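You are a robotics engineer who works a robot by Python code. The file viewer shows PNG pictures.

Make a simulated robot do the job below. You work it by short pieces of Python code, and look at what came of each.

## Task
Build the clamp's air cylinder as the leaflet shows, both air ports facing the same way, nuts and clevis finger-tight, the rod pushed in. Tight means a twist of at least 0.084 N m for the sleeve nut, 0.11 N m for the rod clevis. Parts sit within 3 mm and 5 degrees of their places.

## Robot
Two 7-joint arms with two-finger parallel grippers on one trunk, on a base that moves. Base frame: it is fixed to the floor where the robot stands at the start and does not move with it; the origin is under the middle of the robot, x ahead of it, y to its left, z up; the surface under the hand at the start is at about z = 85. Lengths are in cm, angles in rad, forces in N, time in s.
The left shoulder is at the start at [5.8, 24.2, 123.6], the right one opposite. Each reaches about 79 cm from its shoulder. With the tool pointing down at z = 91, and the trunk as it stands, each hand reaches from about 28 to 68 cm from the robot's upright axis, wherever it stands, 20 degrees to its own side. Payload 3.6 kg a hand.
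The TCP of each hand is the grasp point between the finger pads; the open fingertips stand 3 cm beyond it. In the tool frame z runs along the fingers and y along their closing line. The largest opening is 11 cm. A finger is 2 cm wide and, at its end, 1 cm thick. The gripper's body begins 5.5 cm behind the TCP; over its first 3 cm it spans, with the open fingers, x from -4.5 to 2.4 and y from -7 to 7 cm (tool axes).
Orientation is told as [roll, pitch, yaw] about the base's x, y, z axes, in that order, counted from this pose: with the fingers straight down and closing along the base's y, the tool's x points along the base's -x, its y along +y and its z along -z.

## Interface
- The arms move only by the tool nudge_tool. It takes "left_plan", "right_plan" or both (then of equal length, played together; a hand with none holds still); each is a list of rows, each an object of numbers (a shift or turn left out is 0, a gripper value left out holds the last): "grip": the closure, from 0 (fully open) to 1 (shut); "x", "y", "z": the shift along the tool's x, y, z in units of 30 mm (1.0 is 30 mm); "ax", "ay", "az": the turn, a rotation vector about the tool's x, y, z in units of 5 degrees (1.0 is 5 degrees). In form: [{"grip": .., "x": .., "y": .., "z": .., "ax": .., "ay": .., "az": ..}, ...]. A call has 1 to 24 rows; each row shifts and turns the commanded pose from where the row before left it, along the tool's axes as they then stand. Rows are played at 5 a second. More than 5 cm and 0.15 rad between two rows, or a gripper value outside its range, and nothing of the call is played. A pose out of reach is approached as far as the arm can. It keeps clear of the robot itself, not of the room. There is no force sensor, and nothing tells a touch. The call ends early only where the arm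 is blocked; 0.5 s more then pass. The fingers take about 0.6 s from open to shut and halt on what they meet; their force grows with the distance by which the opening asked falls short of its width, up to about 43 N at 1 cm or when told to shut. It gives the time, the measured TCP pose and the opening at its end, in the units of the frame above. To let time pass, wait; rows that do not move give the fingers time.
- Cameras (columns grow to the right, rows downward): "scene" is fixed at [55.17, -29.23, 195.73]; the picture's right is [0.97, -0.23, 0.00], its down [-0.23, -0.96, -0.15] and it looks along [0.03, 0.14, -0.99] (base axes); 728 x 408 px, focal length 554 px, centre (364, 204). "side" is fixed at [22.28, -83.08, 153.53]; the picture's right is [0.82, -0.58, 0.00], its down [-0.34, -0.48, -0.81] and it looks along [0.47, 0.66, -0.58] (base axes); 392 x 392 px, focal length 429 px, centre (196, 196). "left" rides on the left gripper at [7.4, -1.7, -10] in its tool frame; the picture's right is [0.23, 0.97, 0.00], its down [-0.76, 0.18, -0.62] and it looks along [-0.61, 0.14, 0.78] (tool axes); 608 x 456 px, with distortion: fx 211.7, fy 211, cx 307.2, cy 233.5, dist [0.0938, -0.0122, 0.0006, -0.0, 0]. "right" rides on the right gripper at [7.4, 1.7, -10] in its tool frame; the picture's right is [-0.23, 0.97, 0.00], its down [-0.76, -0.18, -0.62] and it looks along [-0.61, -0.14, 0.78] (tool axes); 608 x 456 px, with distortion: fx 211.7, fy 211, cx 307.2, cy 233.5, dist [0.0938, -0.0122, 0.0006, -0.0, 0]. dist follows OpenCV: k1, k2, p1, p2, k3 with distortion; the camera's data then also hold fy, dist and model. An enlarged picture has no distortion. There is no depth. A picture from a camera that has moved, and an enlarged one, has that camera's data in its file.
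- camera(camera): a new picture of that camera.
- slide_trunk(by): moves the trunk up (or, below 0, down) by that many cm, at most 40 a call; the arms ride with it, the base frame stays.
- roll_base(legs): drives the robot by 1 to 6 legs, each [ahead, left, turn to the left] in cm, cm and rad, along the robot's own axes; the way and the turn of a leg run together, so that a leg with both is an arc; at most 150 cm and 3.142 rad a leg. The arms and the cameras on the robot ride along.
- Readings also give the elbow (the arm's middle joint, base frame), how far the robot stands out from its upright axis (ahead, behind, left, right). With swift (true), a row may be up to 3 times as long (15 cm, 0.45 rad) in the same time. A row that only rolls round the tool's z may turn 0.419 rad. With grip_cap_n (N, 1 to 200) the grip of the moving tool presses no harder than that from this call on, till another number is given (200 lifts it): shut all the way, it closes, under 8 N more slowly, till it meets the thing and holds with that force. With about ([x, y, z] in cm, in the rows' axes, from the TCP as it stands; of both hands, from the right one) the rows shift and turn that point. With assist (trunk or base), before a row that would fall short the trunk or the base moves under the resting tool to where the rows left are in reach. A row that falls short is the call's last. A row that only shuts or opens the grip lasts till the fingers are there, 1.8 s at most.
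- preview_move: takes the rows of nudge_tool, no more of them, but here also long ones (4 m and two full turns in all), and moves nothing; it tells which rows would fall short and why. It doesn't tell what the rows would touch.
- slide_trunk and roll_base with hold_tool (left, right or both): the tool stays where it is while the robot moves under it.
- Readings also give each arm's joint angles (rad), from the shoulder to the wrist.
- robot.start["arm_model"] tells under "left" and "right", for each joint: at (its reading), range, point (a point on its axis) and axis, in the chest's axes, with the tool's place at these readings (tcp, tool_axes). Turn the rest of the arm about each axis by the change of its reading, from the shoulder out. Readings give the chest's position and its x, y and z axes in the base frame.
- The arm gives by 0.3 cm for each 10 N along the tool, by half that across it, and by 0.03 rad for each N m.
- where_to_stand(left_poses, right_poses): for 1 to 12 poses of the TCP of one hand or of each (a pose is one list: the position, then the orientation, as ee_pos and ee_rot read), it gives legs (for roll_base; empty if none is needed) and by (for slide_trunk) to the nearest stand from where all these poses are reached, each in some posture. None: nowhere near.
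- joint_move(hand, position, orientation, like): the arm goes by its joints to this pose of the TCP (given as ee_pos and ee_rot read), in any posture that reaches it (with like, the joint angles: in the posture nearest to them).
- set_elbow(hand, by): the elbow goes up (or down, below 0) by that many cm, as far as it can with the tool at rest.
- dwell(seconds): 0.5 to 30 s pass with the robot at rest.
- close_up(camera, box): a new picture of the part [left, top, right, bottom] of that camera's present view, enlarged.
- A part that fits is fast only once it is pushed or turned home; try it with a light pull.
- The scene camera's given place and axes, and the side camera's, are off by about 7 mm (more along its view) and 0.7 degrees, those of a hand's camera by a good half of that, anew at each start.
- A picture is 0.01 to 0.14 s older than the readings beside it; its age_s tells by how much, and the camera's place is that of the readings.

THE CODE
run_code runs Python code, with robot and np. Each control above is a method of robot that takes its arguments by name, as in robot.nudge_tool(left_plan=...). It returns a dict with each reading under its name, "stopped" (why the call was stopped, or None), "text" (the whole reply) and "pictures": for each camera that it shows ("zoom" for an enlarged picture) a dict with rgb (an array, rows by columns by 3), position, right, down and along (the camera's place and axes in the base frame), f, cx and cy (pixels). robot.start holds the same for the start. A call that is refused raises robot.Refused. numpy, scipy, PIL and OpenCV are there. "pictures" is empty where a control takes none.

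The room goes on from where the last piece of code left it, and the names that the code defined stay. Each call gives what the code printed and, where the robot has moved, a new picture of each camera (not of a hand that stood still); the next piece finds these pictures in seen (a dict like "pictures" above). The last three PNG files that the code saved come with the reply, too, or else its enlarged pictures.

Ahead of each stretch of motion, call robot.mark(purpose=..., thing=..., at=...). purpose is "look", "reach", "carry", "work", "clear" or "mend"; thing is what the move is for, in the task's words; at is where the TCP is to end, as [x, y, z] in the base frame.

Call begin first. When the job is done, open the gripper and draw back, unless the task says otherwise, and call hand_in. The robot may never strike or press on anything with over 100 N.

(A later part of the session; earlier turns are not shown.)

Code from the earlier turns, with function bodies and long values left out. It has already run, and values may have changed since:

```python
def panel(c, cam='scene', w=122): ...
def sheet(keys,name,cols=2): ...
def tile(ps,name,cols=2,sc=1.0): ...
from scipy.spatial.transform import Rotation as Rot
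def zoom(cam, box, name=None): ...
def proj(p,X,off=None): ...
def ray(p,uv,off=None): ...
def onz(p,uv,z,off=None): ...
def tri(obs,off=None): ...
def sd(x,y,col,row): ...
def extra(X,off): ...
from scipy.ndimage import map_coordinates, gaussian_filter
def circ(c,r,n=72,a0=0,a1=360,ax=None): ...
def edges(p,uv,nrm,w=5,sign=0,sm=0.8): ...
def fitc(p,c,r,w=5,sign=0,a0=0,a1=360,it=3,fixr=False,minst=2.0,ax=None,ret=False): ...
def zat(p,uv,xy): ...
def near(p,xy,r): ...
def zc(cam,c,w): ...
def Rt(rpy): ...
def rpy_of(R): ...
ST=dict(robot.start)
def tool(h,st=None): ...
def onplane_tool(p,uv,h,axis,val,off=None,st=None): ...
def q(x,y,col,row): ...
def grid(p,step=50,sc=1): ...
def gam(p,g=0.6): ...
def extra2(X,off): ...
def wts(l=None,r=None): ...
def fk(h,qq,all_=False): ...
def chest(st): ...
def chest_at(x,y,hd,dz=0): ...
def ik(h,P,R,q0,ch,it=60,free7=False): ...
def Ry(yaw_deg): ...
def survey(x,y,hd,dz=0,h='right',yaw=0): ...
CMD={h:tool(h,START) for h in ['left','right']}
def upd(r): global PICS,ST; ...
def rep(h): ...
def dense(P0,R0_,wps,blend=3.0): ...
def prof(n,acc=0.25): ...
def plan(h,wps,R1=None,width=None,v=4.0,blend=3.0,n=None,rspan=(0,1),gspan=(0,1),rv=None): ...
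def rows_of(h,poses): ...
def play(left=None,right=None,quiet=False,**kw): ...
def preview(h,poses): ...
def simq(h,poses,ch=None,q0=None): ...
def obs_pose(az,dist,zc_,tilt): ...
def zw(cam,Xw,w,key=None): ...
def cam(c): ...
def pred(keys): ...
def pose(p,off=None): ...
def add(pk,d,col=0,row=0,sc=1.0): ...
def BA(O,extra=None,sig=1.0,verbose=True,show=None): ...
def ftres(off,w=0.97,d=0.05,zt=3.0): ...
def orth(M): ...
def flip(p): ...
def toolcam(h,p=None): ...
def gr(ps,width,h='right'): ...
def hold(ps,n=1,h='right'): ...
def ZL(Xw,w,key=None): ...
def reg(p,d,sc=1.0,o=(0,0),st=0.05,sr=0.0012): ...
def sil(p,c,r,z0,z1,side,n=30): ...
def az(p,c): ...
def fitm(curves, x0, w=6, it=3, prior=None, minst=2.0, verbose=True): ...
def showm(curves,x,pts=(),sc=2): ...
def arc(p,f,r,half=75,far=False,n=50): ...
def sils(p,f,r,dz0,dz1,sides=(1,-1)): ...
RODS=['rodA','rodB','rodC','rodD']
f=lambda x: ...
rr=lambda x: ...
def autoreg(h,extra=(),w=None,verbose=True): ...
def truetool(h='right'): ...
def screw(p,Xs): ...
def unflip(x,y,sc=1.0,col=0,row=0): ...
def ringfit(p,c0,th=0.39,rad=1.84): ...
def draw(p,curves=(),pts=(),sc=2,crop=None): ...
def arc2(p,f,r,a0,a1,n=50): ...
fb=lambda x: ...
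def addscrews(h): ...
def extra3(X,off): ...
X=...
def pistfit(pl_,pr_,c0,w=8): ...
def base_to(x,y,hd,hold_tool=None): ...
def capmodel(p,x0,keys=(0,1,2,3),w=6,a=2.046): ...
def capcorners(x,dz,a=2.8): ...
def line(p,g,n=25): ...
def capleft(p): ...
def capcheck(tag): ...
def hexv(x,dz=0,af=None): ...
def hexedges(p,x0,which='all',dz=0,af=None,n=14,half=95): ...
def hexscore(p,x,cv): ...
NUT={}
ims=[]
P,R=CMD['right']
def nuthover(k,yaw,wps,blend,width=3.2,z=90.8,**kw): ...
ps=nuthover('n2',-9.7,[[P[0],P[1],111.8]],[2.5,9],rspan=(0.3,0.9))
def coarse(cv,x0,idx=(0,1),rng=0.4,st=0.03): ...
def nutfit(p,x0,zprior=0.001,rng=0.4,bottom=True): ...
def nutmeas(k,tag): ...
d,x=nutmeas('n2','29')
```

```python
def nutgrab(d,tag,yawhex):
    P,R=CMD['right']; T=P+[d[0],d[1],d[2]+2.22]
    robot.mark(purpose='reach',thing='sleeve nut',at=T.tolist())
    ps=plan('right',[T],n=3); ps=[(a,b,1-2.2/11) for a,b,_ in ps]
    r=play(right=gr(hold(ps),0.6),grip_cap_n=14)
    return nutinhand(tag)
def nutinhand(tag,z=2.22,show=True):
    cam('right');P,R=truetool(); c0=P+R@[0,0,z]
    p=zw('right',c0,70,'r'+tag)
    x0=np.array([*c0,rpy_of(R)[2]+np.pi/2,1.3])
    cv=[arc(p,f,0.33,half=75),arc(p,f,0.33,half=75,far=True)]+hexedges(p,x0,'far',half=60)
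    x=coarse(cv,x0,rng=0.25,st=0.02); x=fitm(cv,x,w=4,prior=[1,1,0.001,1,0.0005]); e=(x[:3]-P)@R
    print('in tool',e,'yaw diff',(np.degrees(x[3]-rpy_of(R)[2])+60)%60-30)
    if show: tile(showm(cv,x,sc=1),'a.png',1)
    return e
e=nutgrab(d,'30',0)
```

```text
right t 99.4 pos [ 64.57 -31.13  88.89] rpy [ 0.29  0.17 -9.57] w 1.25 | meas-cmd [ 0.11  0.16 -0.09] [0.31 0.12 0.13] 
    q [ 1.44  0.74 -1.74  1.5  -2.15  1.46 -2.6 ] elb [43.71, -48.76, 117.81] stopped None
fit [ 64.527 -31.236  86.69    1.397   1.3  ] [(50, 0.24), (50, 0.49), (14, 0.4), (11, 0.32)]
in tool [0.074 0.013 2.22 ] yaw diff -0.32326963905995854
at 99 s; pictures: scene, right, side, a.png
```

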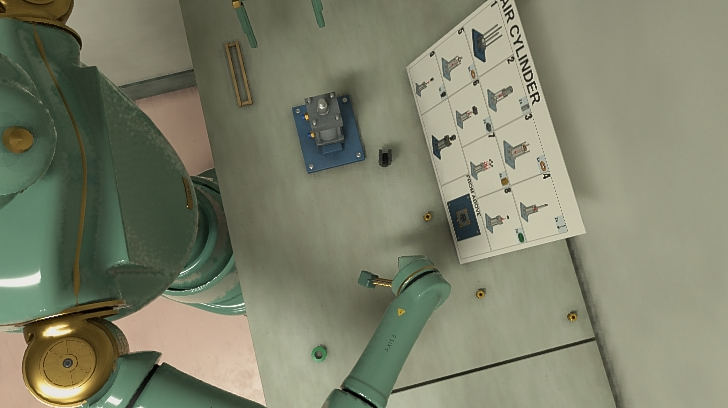

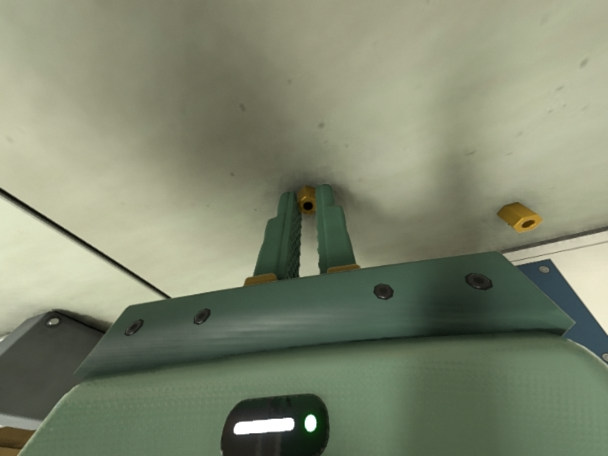

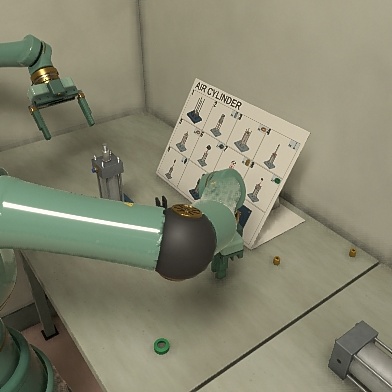

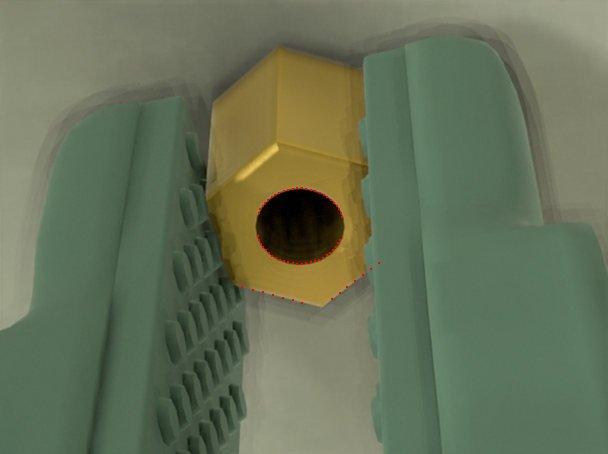

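```python
def nutcarry(rod,yaw,e,wps=None,blend=(10,2.2),**kw):
    P,R=CMD['right']; Rn=Ry(yaw); T=np.array([*X[rod][:2],106.75])-Rn@[e[0],e[1],0]
    robot.mark(purpose='carry',thing='sleeve nut',at=T.tolist())
    w=[[P[0],P[1],104]] if wps is None else wps
    return plan('right',w+[[T[0],T[1],kw.pop('ztop',110.0)],T],Rn,blend=list(blend),v=4.2,**kw)
ps=nutcarry('rodD',35,[0.06,0.01],rspan=(0.05,0.9)); print(len(ps),simq('right',ps))
r=play(right=ps)
def tipfit(p,k,rng=0.25):
    cv=[arc(p,f,0.195,half=170,n=60)]
    x=coarse(cv,X[k],rng=rng,st=0.015); x=fitm(cv,x,w=4,prior=[1,1,0.0005],verbose=False); return proj(p,x)
def lefttip(k):
    p=zw('left',X[k]-[0,0,0.4],50)
    cv=[arc(p,f,0.195,half=60,far=True,n=20)]+[line(p,(lambda x,s_=s_:(sil(p,x,0.2,x[2]-.01,x[2],s_)[0],sil(p,x,0.29,x[2]-0.15,x[2],s_)[0])),8) for s_ in (1,-1)]+sils(p,f,0.27,-1.1,-0.2)
    x=coarse(cv,X[k],idx=(0,2),rng=0.2,st=0.012); return (p,X[k],proj(p,x))
cam('left');cam('right')
ex=[lefttip(k) for k in ['rodA','rodB']]; autoreg('left',ex); autoreg('right')
pl_=zw('left',X['rodD']+[0,0,0.5],70,'l31');pr_=zw('right',X['rodD']+[0,0,0.5],120,'r31')
P,R=truetool(); c0=P+R@[0.074,0.013,2.22]; print(P,c0-X['rodD'])
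hx=np.array([*c0,rpy_of(R)[2]+np.pi/2,1.3])
tile([draw(pl_,[g(hx) for _,g in hexedges(pl_,hx,'near',dz=-1.6)],[X[k] for k in RODS]).rotate(180),draw(pr_,[g(hx) for _,g in hexedges(pr_,hx,'near',dz=-1.6)],[X[k] for k in RODS])],'a.png',2,0.6)
```

```text
16 (array([ 1.79,  0.05, -1.65,  1.6 , -2.02,  1.81, -2.77]), np.float64(0.0), np.float64(0.0), array([ 50.5, -28.2, 127.6]))
right t 103.2 pos [ 53.88   0.68 106.66] rpy [ 0.   -0.29 35.24] w 1.25 | meas-cmd [-0.11  0.17 -0.09] [ 0.16 -0.23  0.24] 
    q [ 1.8   0.04 -1.65  1.61 -2.01  1.8  -2.76] elb [50.48, -28.03, 127.47] stopped None
reg left 3 [-0.046 -0.037  0.014] [ 0.011 -0.05   0.071] res [-0.4  0.1  0.1 -0.3  0.4  0.4]
reg right 3 [-0.009 -0.059 -0.015] [ 0.07  -0.028  0.038] res [-0.   0.2 -0.1 -0.4  0.  -0.1]
[ 54.055   0.581 106.679] [0.061 0.069 2.078]
at 103 s; pictures: scene, right, side, a.png
```

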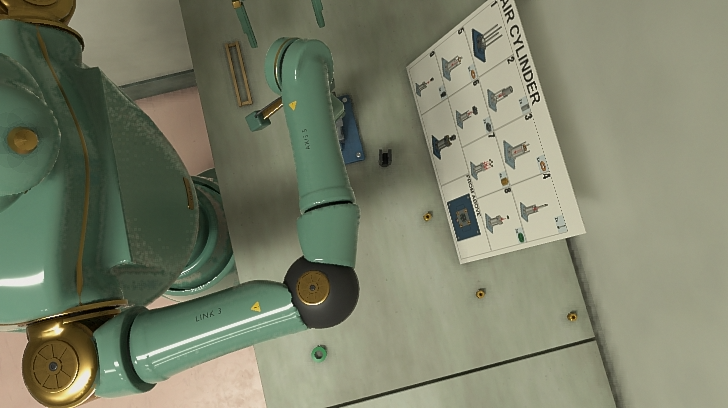

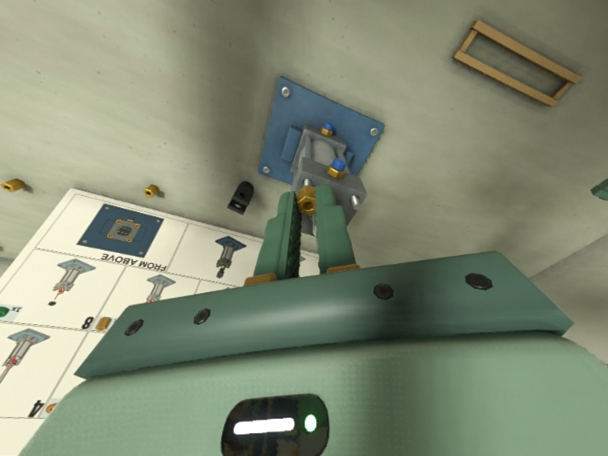

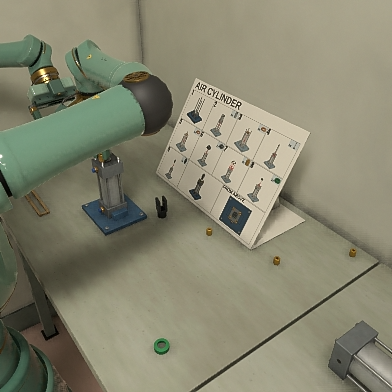

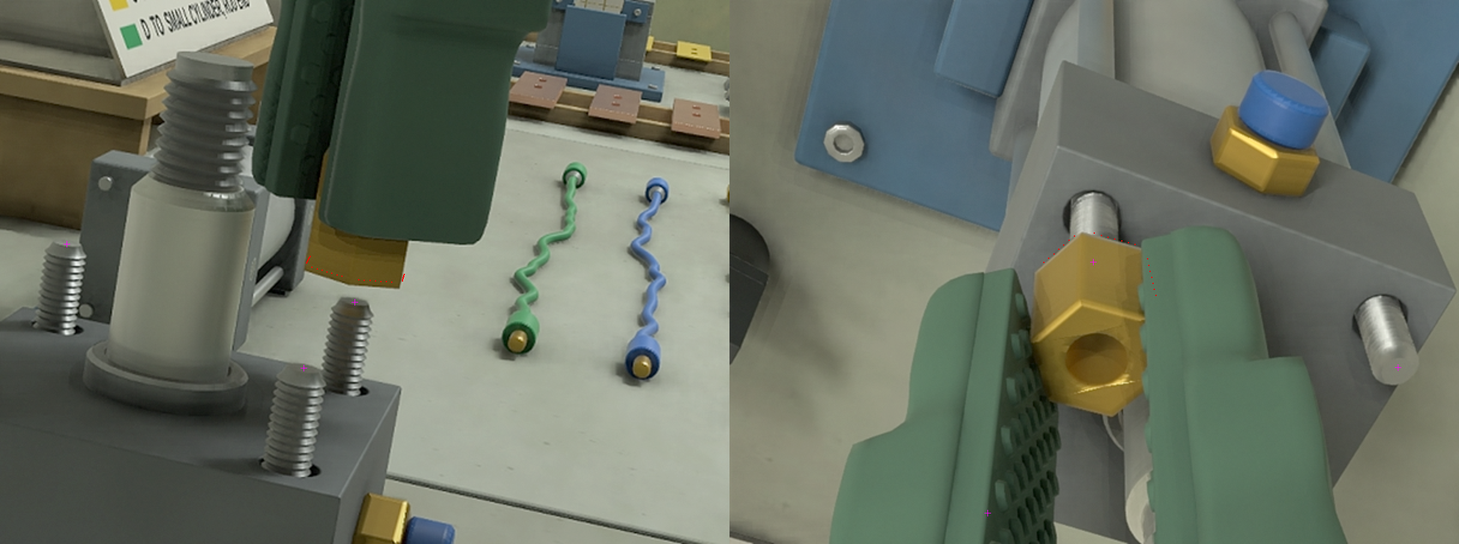

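```python
def nutstate(rod,tag,lefts=('rodA','rodB'),show=True,ez=None,wl=6):
    global ENUT
    cam('left');cam('right')
    autoreg('left',[lefttip(k) for k in lefts],verbose=False); autoreg('right',verbose=False)
    P,R=truetool(); c0=P+R@ENUT
    pl_=zw('left',X[rod]+[0,0,0.3],70,'l'+tag);pr_=zw('right',c0,100,'r'+tag)
    hx=np.array([*c0,rpy_of(R)[2]+np.pi/2,1.3])
    cv=[arc(pr_,f,0.33,half=75),arc(pr_,f,0.33,half=75,far=True)]+hexedges(pr_,hx,'near',dz=-1.6,half=50)+hexedges(pl_,hx,'near',dz=-1.6,half=65)
    x=fitm(cv,hx,w=wl,prior=[1,1,1,0.01,0.0001]); e=(x[:3]-P)@R
    print('tool',P,'tool-cmd',P-CMD['right'][0],'nut-rod',(x[:3]-X[rod])[:2],'bottom z %.3f'%(x[2]-1.6),'in tool',e)
    if show: tile(showm(cv,x,[X[k] for k in RODS])[::-1],'a.png',2,0.6)
    return x,e
ENUT=np.array([0.074,0.013,2.22])
x,e=nutstate('rodD','31',show=False); ENUT=e
P,R=CMD['right']; d=X['rodD'][:2]-x[:2]; z0=P[2]-(x[2]-1.6-102.38)
robot.mark(purpose='carry',thing='sleeve nut',at=[*(P[:2]+d),z0-0.45])
r=play(right=[(np.array([*(P[:2]+d),z]),R,None) for z in (z0+0.25,z0+0.05,z0-0.12,z0-0.3,z0-0.45)])
x,e=nutstate('rodD','32')
```

```text
fit [ 54.043   0.577 104.376   2.185   1.3  ] [(50, 0.48), (46, 0.5), (13, 1.24), (13, 0.48), (14, 0.53), (14, 0.47)]
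tool [ 54.055   0.581 106.681] tool-cmd [ 0.061  0.07  -0.069] nut-rod [0.104 0.092] bottom z 102.776 in tool [0.025 0.007 2.305]
right t 104.7 pos [ 53.92   0.57 105.82] rpy [ 0.   -0.29 35.24] w 1.25 | meas-cmd [ 0.03  0.15 -0.08] [ 0.16 -0.23  0.24] 
    q [ 1.76  0.05 -1.64  1.61 -2.06  1.81 -2.76] elb [50.98, -28.3, 126.72] stopped None
fit [ 53.964   0.461 103.562   2.182   1.3  ] [(50, 0.5), (47, 0.69), (12, 0.96), (14, 0.67), (14, 0.51), (14, 0.37)]
tool [ 53.977   0.465 105.863] tool-cmd [ 0.087  0.046 -0.04 ] nut-rod [ 0.026 -0.023] bottom z 101.962 in tool [0.026 0.006 2.301]
at 105 s; pictures: scene, right, side, a.png
```

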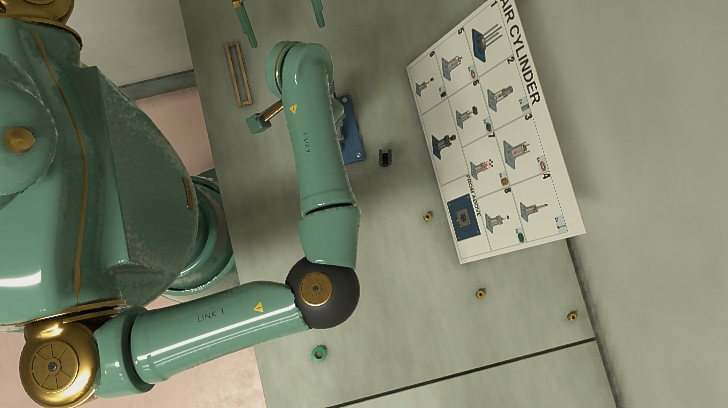

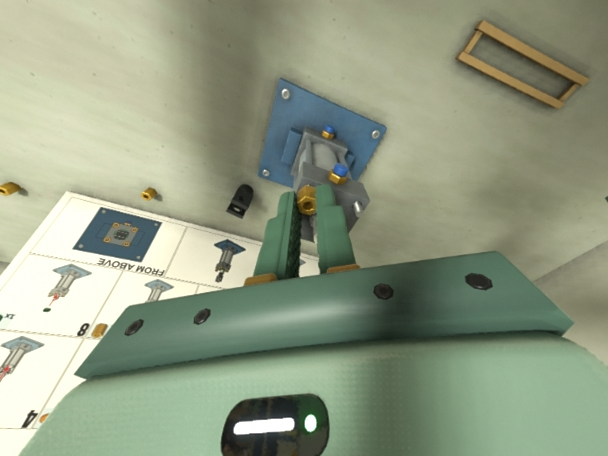

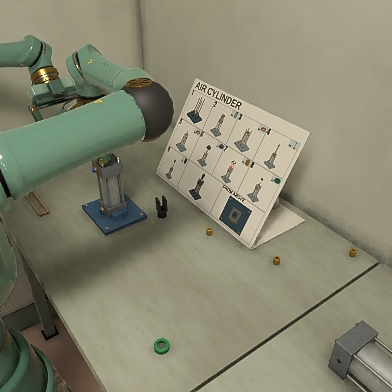

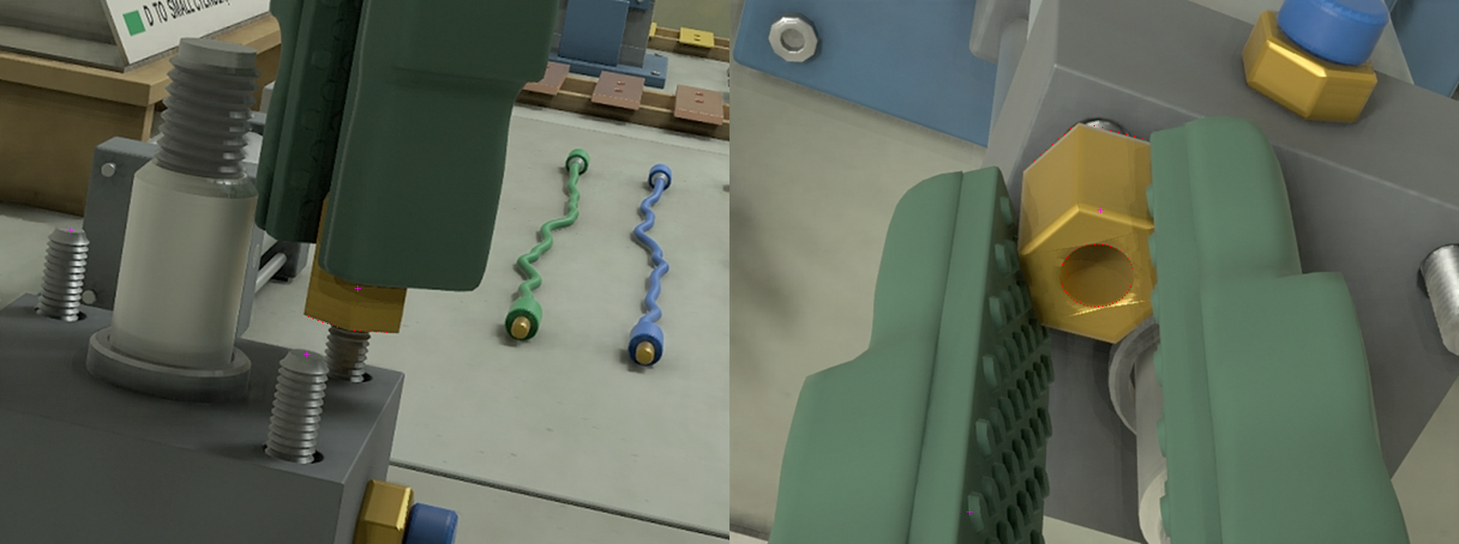

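```python
P,R=CMD['right']
robot.mark(purpose='carry',thing='sleeve nut',at=[P[0],P[1],P[2]-0.5])
r=play(right=[(P+[-0.01,0.01,-dz],R,None) for dz in (0.17,0.34,0.5)])
x,e=nutstate('rodD','33',wl=12)
```

```text
right t 105.6 pos [ 53.93   0.55 105.49] rpy [-0.17 -0.4  35.24] w 1.25 | meas-cmd [0.05 0.12 0.09] [ 0.09 -0.43  0.24] 
    q [ 1.75  0.05 -1.65  1.62 -2.06  1.8  -2.75] elb [50.72, -28.56, 126.54] stopped None
fit [ 53.991   0.49  103.171   2.184   1.3  ] [(50, 0.27), (46, 0.52), (14, 0.25), (14, 0.25), (14, 0.44), (14, 0.55)]
tool [ 53.972   0.479 105.502] tool-cmd [0.092 0.05  0.099] nut-rod [0.052 0.006] bottom z 101.571 in tool [-0.003  0.001  2.331]
at 106 s; pictures: scene, right, side, a.png
```

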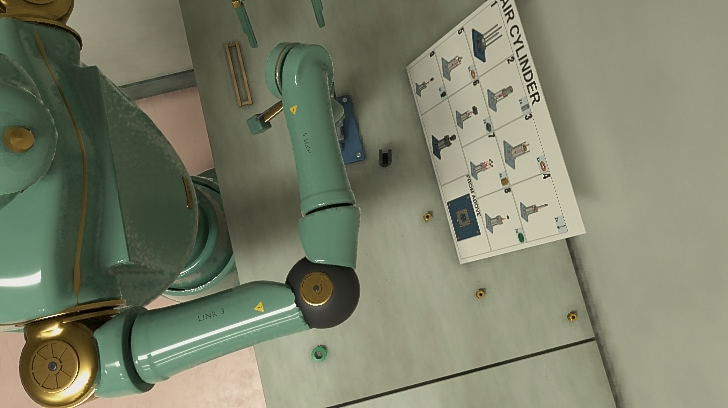

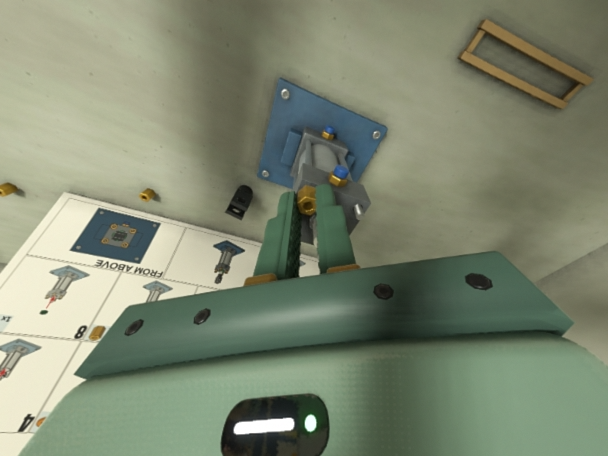

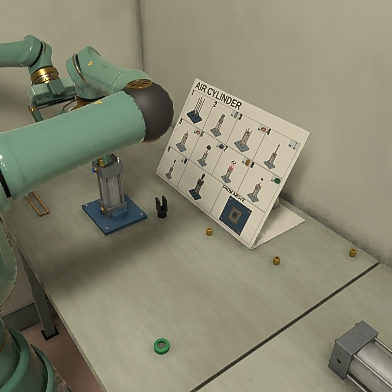

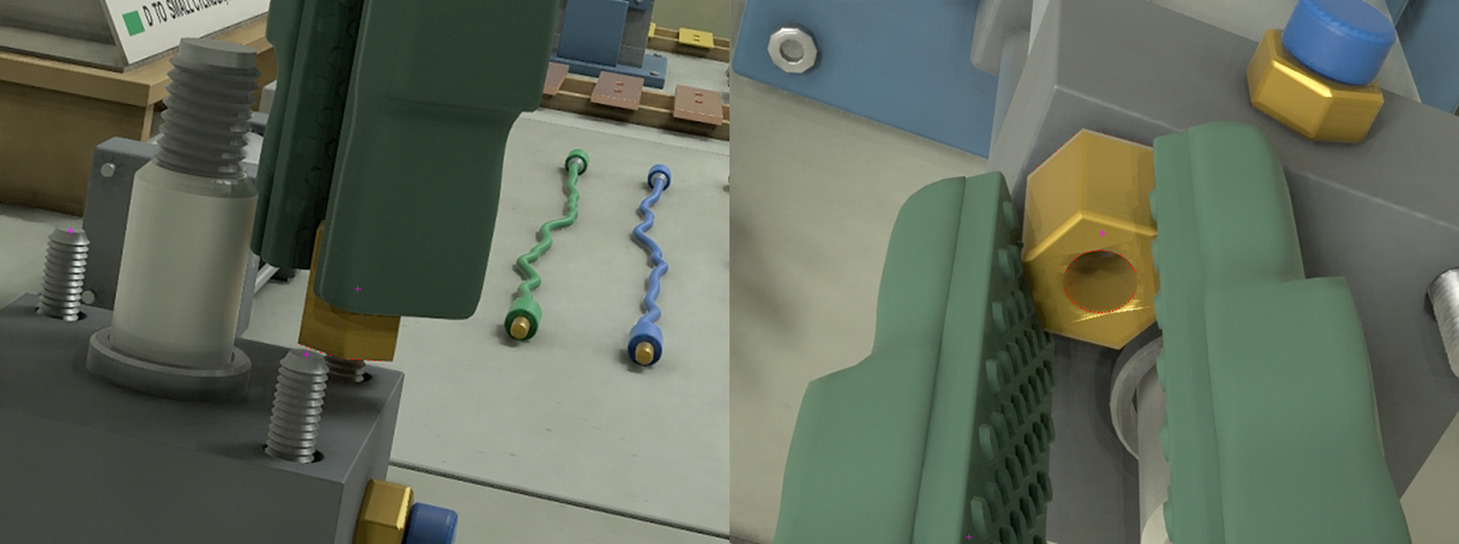

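```python
def yawof(h='right'): return np.degrees(rpy_of(CMD[h][1])[2])
def rollposes(P,R,deg,mx=23.5,g=None):
    n=int(np.ceil(abs(deg)/mx+0.8)) if abs(deg)>30 else int(np.ceil(abs(deg)/15))
    w=np.ones(n)
    if n>2: w[0]=w[-1]=0.6
    a=np.cumsum(w)/w.sum()*deg
    return [(P.copy(),R@Rot.from_euler('z',np.radians(t)).as_matrix(),g) for t in a]
P,R=CMD['right']
robot.mark(purpose='work',thing='sleeve nut',at=P.tolist())
ps=rollposes(P,R,320)
r=play(right=ps); print([l for l in r['text'].split('\n') if 'allow' in l])
ENUT=np.array([0.02,0.005,2.31])
x,e=nutstate('rodD','34',wl=12)
```

```text
right t 109.0 pos [ 53.82   0.59 105.32] rpy [-0.34 -0.17 74.89] w 1.25 | meas-cmd [-0.06  0.16 -0.08] [ 0.08 -0.38 -0.11] 
    q [ 1.48  0.03 -1.34  1.62 -2.58  2.26  2.57] elb [50.22, -27.67, 118.3] stopped None
["right joints allow a turn about the tool's z of: [0.524, -5.934]"]
fit [ 53.963   0.504 103.087   2.878   1.3  ] [(50, 0.28), (48, 0.52), (14, 0.6), (14, 0.39), (11, 1.55), (11, 0.21)]
tool [ 53.95    0.508 105.379] tool-cmd [ 0.07   0.079 -0.024] nut-rod [0.024 0.019] bottom z 101.487 in tool [0.011 0.005 2.292]
at 109 s; pictures: scene, right, side, a.png
```

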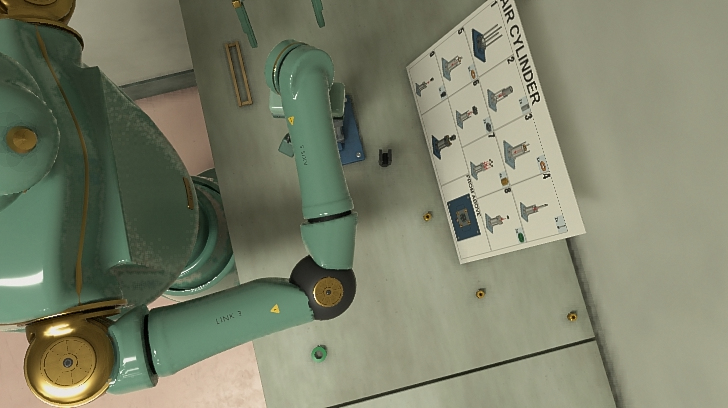

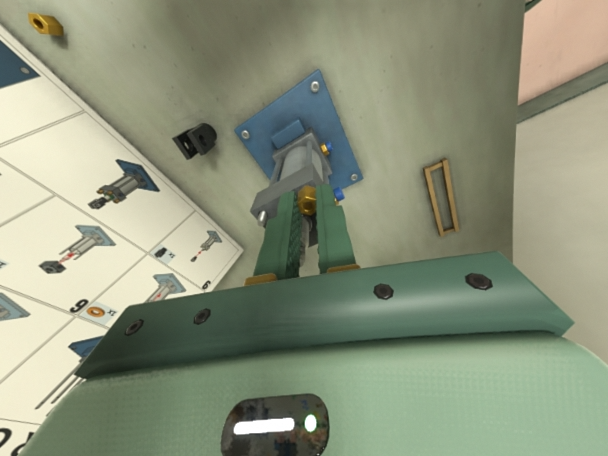

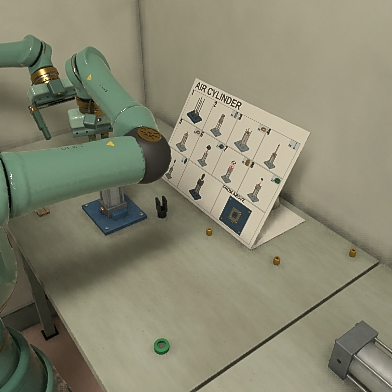

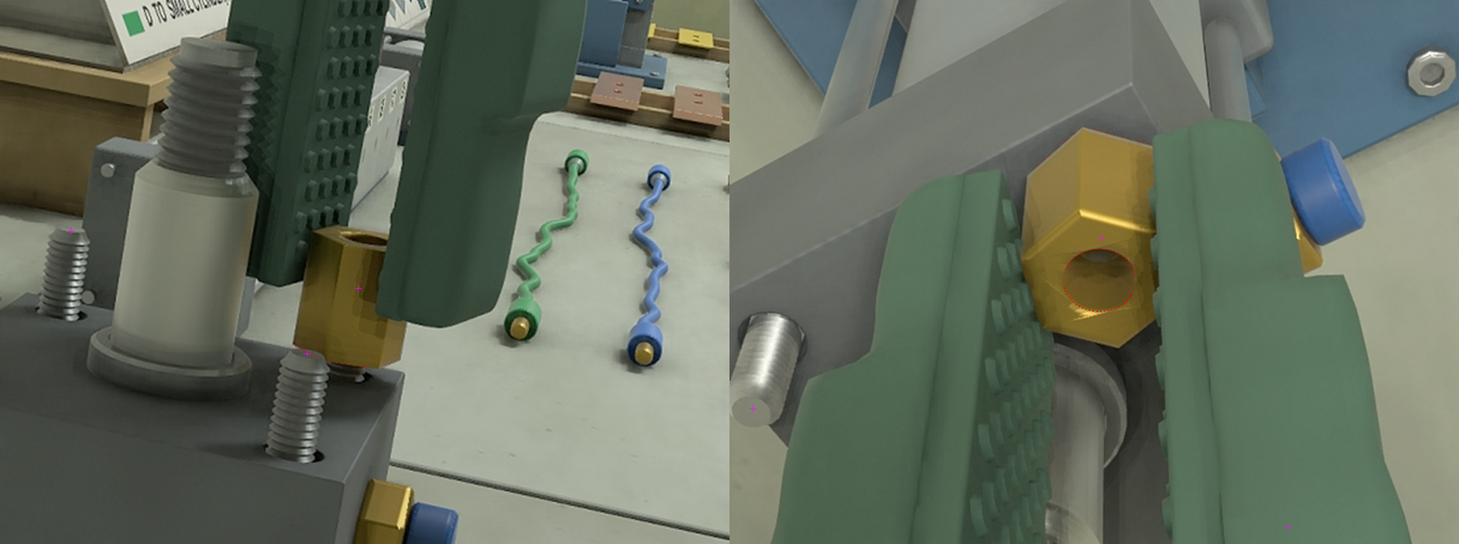

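```python
def regrip(back,dz=-0.12,dxy=(0,0),lift=4.1,wopen=2.4,wshut=0.6,cap=14):
    P,R=CMD['right']; Rz=lambda a:R@Rot.from_euler('z',np.radians(-a)).as_matrix()
    U=P+[0,0,lift]; T=P+[dxy[0],dxy[1],dz]
    ps=[(P,R,1-wopen/11),(P+[0,0,lift*0.55],Rz(3),None),(U,Rz(11),None)]
    ps+=rollposes(U,Rz(11),-(back-22))
    ps+=[(T+(U-T)*0.6,Rz(back-3),None),(T+(U-T)*0.15,Rz(back),None),(T,Rz(back),None),(T,Rz(back),None),(T,Rz(back),1-wshut/11)]
    return play(right=ps,grip_cap_n=cap)
def stroke(deg,dz=-0.06):
    P,R=CMD['right']; P=P+[0,0,dz]; R1=R@Rot.from_euler('z',np.radians(6)).as_matrix()
    return play(right=[(P,R1,None)]+rollposes(P,R1,deg-6))
robot.mark(purpose='work',thing='sleeve nut',at=CMD['right'][0].tolist())
r=regrip(300,dz=-0.1)
ENUT=np.array([0.0,0.0,2.2])
x,e=nutstate('rodD','35',wl=10)
```

```text
right t 114.4 pos [ 53.93   0.52 105.19] rpy [-0.06  0.06 15.18] w 1.26 | meas-cmd [ 0.05  0.09 -0.11] [-0.07  0.04  0.18] 
    q [ 1.89  0.02 -1.8   1.61 -1.83  1.6  -2.34] elb [50.25, -27.78, 130.11] stopped None
fit [ 53.961   0.494 103.077   1.833   1.3  ] [(50, 0.44), (50, 0.41), (14, 0.05), (14, 0.11), (11, 1.21), (14, 0.43)]
tool [ 53.902   0.48  105.215] tool-cmd [ 0.023  0.051 -0.089] nut-rod [0.022 0.01 ] bottom z 101.477 in tool [-0.057 -0.     2.138]
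at 114 s; pictures: scene, right, side, a.png
```

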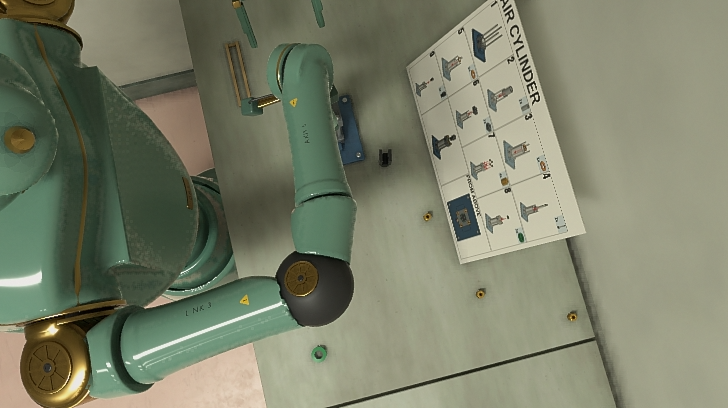

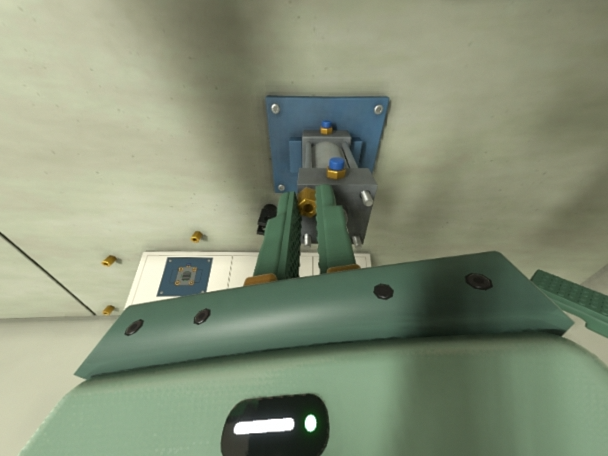

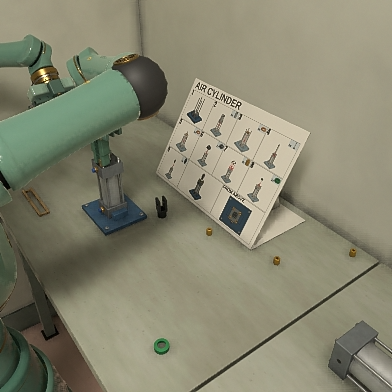

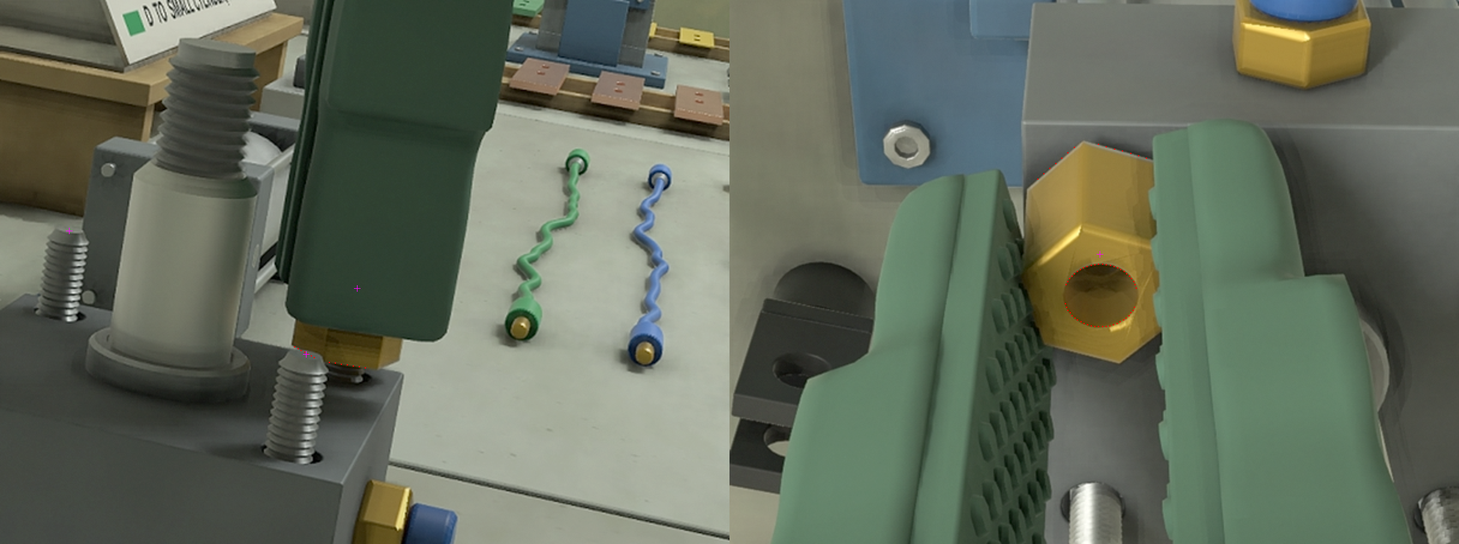

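```python
r=stroke(315,dz=-0.03)
ENUT=e
x,e=nutstate('rodD','36',wl=8)
```

```text
right t 117.8 pos [ 53.93   0.5  105.15] rpy [-0.17 -0.34 59.76] w 1.25 | meas-cmd [ 0.05  0.07 -0.12] [ 0.21 -0.32 -0.24] 
    q [ 1.47  0.03 -1.34  1.62 -2.58  2.25  2.84] elb [50.33, -27.95, 118.26] stopped None
fit [ 53.995   0.523 102.977   2.616   1.3  ] [(50, 0.35), (48, 0.43), (14, 0.38), (14, 0.17), (9, 1.33), (14, 0.39)]
tool [ 53.949   0.461 105.172] tool-cmd [ 0.07   0.033 -0.101] nut-rod [0.056 0.038] bottom z 101.377 in tool [-0.064 -0.     2.195]
at 118 s; pictures: scene, right, side, a.png
```

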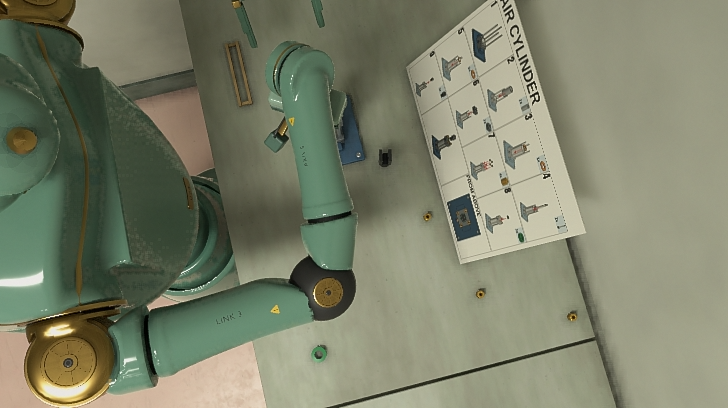

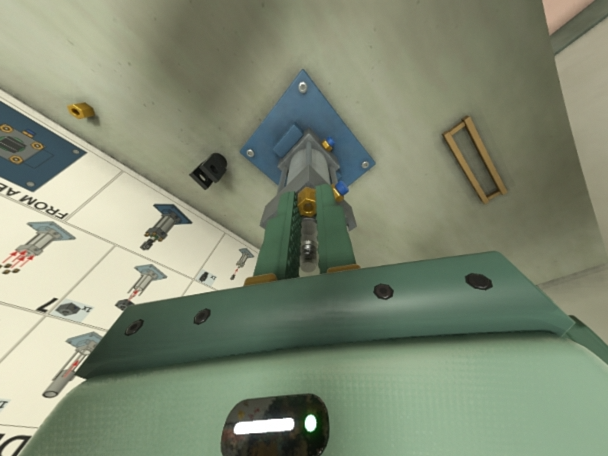

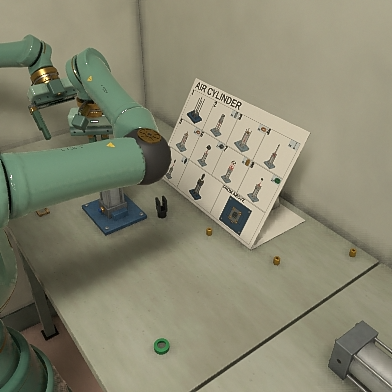

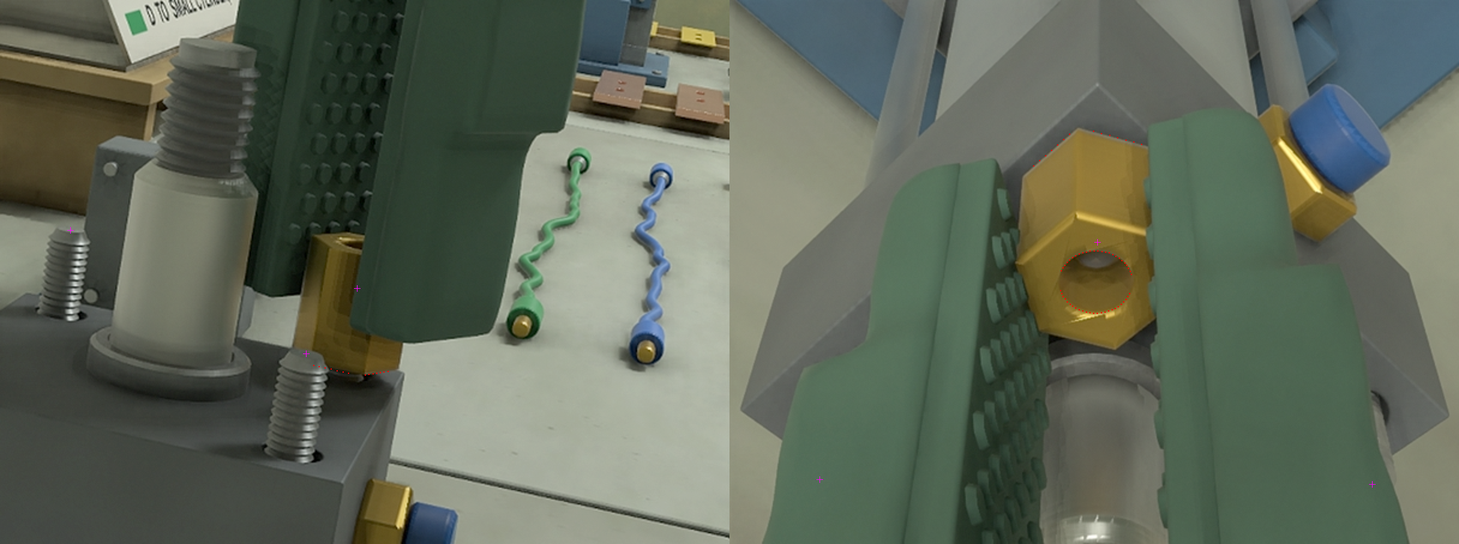

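```python
r=regrip(300,dz=-0.04,dxy=(0.03,0.0))
if abs(ST['right_gripper_width']-1.25)<0.1:
    r=stroke(300,dz=-0.05)
ENUT=np.array([-0.02,0,2.2])
x,e=nutstate('rodD','37',wl=8)
```

```text
right t 123.3 pos [ 53.96   0.51 105.14] rpy [0.29 0.   0.  ] w 1.26 | meas-cmd [ 0.05  0.08 -0.09] [ 0.29  0.   -0.  ] 
    q [ 1.87  0.03 -1.79  1.61 -1.86  1.61 -2.08] elb [50.33, -27.73, 129.78] stopped None
right t 126.7 pos [ 53.9    0.46 105.04] rpy [-0.06 -0.11 59.64] w 1.26 | meas-cmd [-0.01  0.03 -0.14] [ 0.07 -0.11 -0.36] 
    q [ 1.45  0.02 -1.33  1.61 -2.62  2.28  2.81] elb [50.11, -27.79, 117.69] stopped None
fit [ 53.989   0.53  102.891   2.614   1.3  ] [(50, 0.34), (50, 0.45), (14, 0.4), (14, 0.18), (12, 1.14), (14, 0.37)]
tool [ 53.961   0.486 105.099] tool-cmd [ 0.051  0.057 -0.085] nut-rod [0.05  0.045] bottom z 101.291 in tool [-0.051  0.004  2.208]
at 127 s; pictures: scene, side, a.png
```

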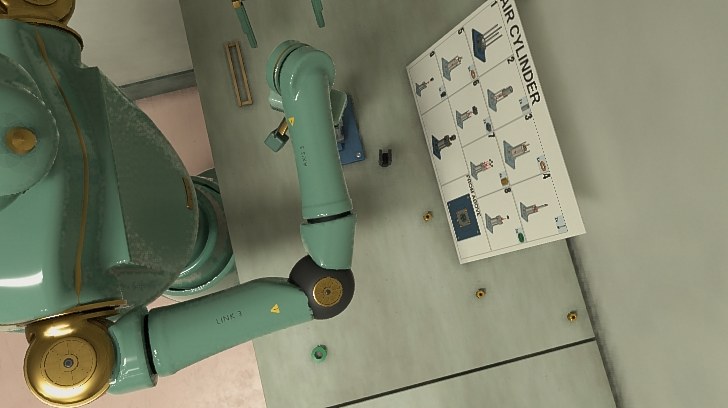

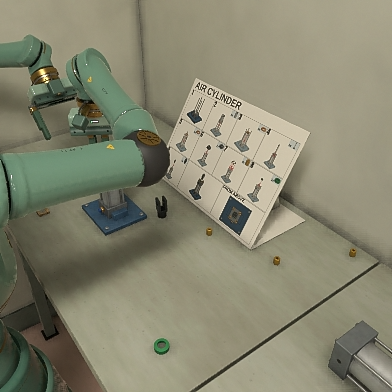

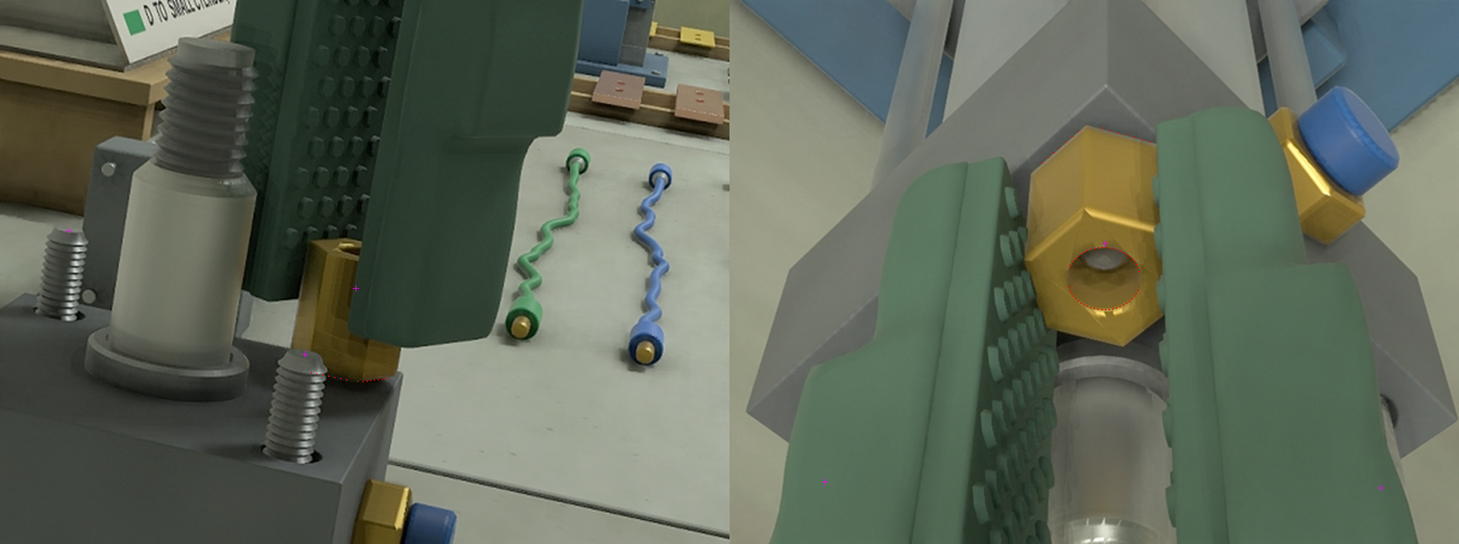

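```python
def turn(deg,quiet=True):
    P,R=CMD['right']; r=play(right=rollposes(P,R,deg) if deg>55 else [(P,R@Rot.from_euler('z',np.radians(deg*k/3)).as_matrix(),None) for k in (1,2,3)],quiet=True)
    print('yaw %.0f meas %.1f w %.2f J7 %.2f'%(yawof(),np.degrees(ST['right_ee_rot'][2]),ST['right_gripper_width'],ST['right_joint angles'][6]),ST['stopped']); return ST['right_gripper_width']
r=regrip(300,dz=-0.04,dxy=(0.02,0.01))
if abs(ST['right_gripper_width']-1.25)<0.1:
    r=stroke(200,dz=-0.05); w=ST['right_gripper_width']
    for k in range(2):
        if w<1.32: w=turn(50)
ENUT=np.array([-0.02,0,2.2])
x,e=nutstate('rodD','38',wl=8)
```

```text
right t 132.1 pos [ 54.06   0.58 105.06] rpy [ 0.34 -0.29  0.29] w 1.26 | meas-cmd [ 0.13  0.14 -0.08] [ 0.34 -0.29  0.29] 
    q [ 1.89  0.03 -1.8   1.62 -1.84  1.59 -2.08] elb [50.18, -28.06, 130.07] stopped None
right t 134.9 pos [ 53.82   0.57 105.  ] rpy [ -0.4   -0.06 159.86] w 1.25 | meas-cmd [-0.11  0.13 -0.09] [ 0.4  -0.08 -0.14] 
    q [ 1.63  0.05 -1.51  1.62 -2.27  1.99  1.26] elb [50.92, -28.24, 122.24] stopped None
yaw 110 meas 109.8 w 1.26 J7 2.03 None
yaw 60 meas 59.8 w 1.26 J7 2.81 None
fit [ 54.009   0.495 102.792   2.616   1.3  ] [(50, 0.36), (44, 0.67), (14, 0.56), (14, 0.36), (11, 1.56), (14, 0.16)]
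tool [ 53.999   0.47  105.028] tool-cmd [ 0.069  0.031 -0.066] nut-rod [0.07  0.011] bottom z 101.192 in tool [-0.006  0.002  2.236]
at 137 s; pictures: scene, side, a.png
```

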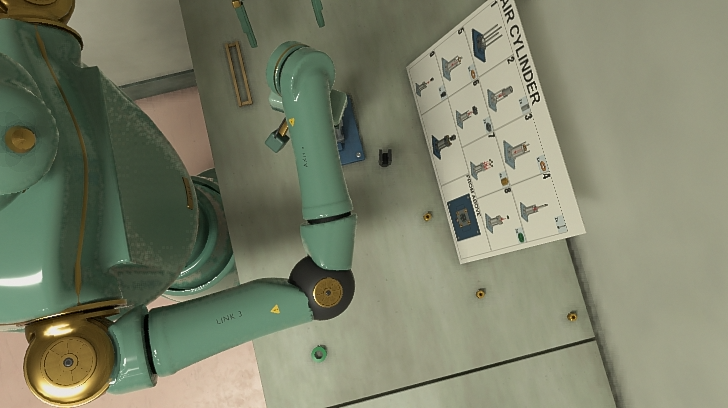

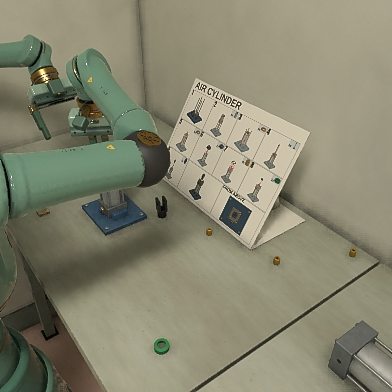

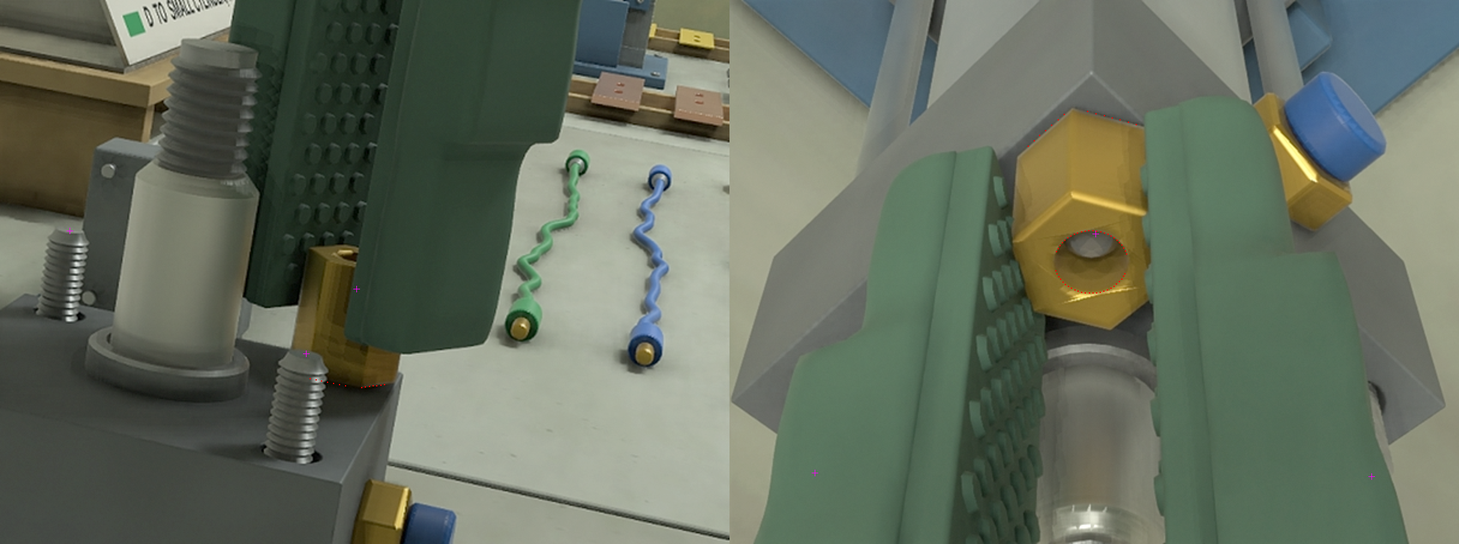

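```python
r=regrip(300,dz=0.0,dxy=(0.0,0.0))
w=ST['right_gripper_width']; tot=0
while w<1.32 and tot<300:
    w=turn(50); tot+=50
print(tot)
ENUT=np.array([-0.02,0,2.24])
def nutyaw(tag,z=2.24):
    cam('right');P,R=truetool(); c0=P+R@[0,0,z]
    p=zw('right',c0,70,'r'+tag)
    x0=np.array([*c0,rpy_of(R)[2]+np.pi/2,1.3])
    cv=[arc(p,f,0.33,half=75),arc(p,f,0.33,half=75,far=True)]
    x=coarse(cv,x0,rng=0.2,st=0.02); x=fitm(cv,x,w=4,prior=[1,1,0.001,1,0.0005],verbose=False)
    ts=np.radians(np.arange(-30,30,1.0)); sc_=[hexscore(p,x+[0,0,0,t,0],hexedges(p,x+[0,0,0,t,0])) for t in ts]
    x[3]+=ts[np.argmax(sc_)]; print('nut lags hand by',round(np.degrees(ts[np.argmax(sc_)])),'hex world',round(np.degrees(x[3])%60,1))
    return showm(hexedges(p,x),x,sc=1)[0]
a=nutyaw('39'); b=zw('left',X['rodD']-[0,0,0.5],60)
tile([a,gam(b,0.7).rotate(180)],'a.png',2)
```

```text
right t 142.4 pos [ 53.91   0.43 104.96] rpy [ 0.11  0.11 -0.06] w 1.26 | meas-cmd [-0.02 -0.01 -0.13] [ 0.11  0.11 -0.06] 
    q [ 1.87  0.02 -1.8   1.6  -1.85  1.6  -2.08] elb [50.32, -27.52, 130.13] stopped None
yaw -50 meas -50.2 w 1.25 J7 -1.22 None
yaw -100 meas -100.1 w 1.25 J7 -0.38 None
yaw -150 meas -150.1 w 1.25 J7 0.45 None
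yaw 160 meas 160.0 w 1.25 J7 1.26 None
yaw 110 meas 110.1 w 1.25 J7 2.04 None
yaw 60 meas 59.9 w 1.41 J7 2.81 None
300
nut lags hand by -29 hex world 0.7
at 149 s; pictures: scene, side, a.png
```

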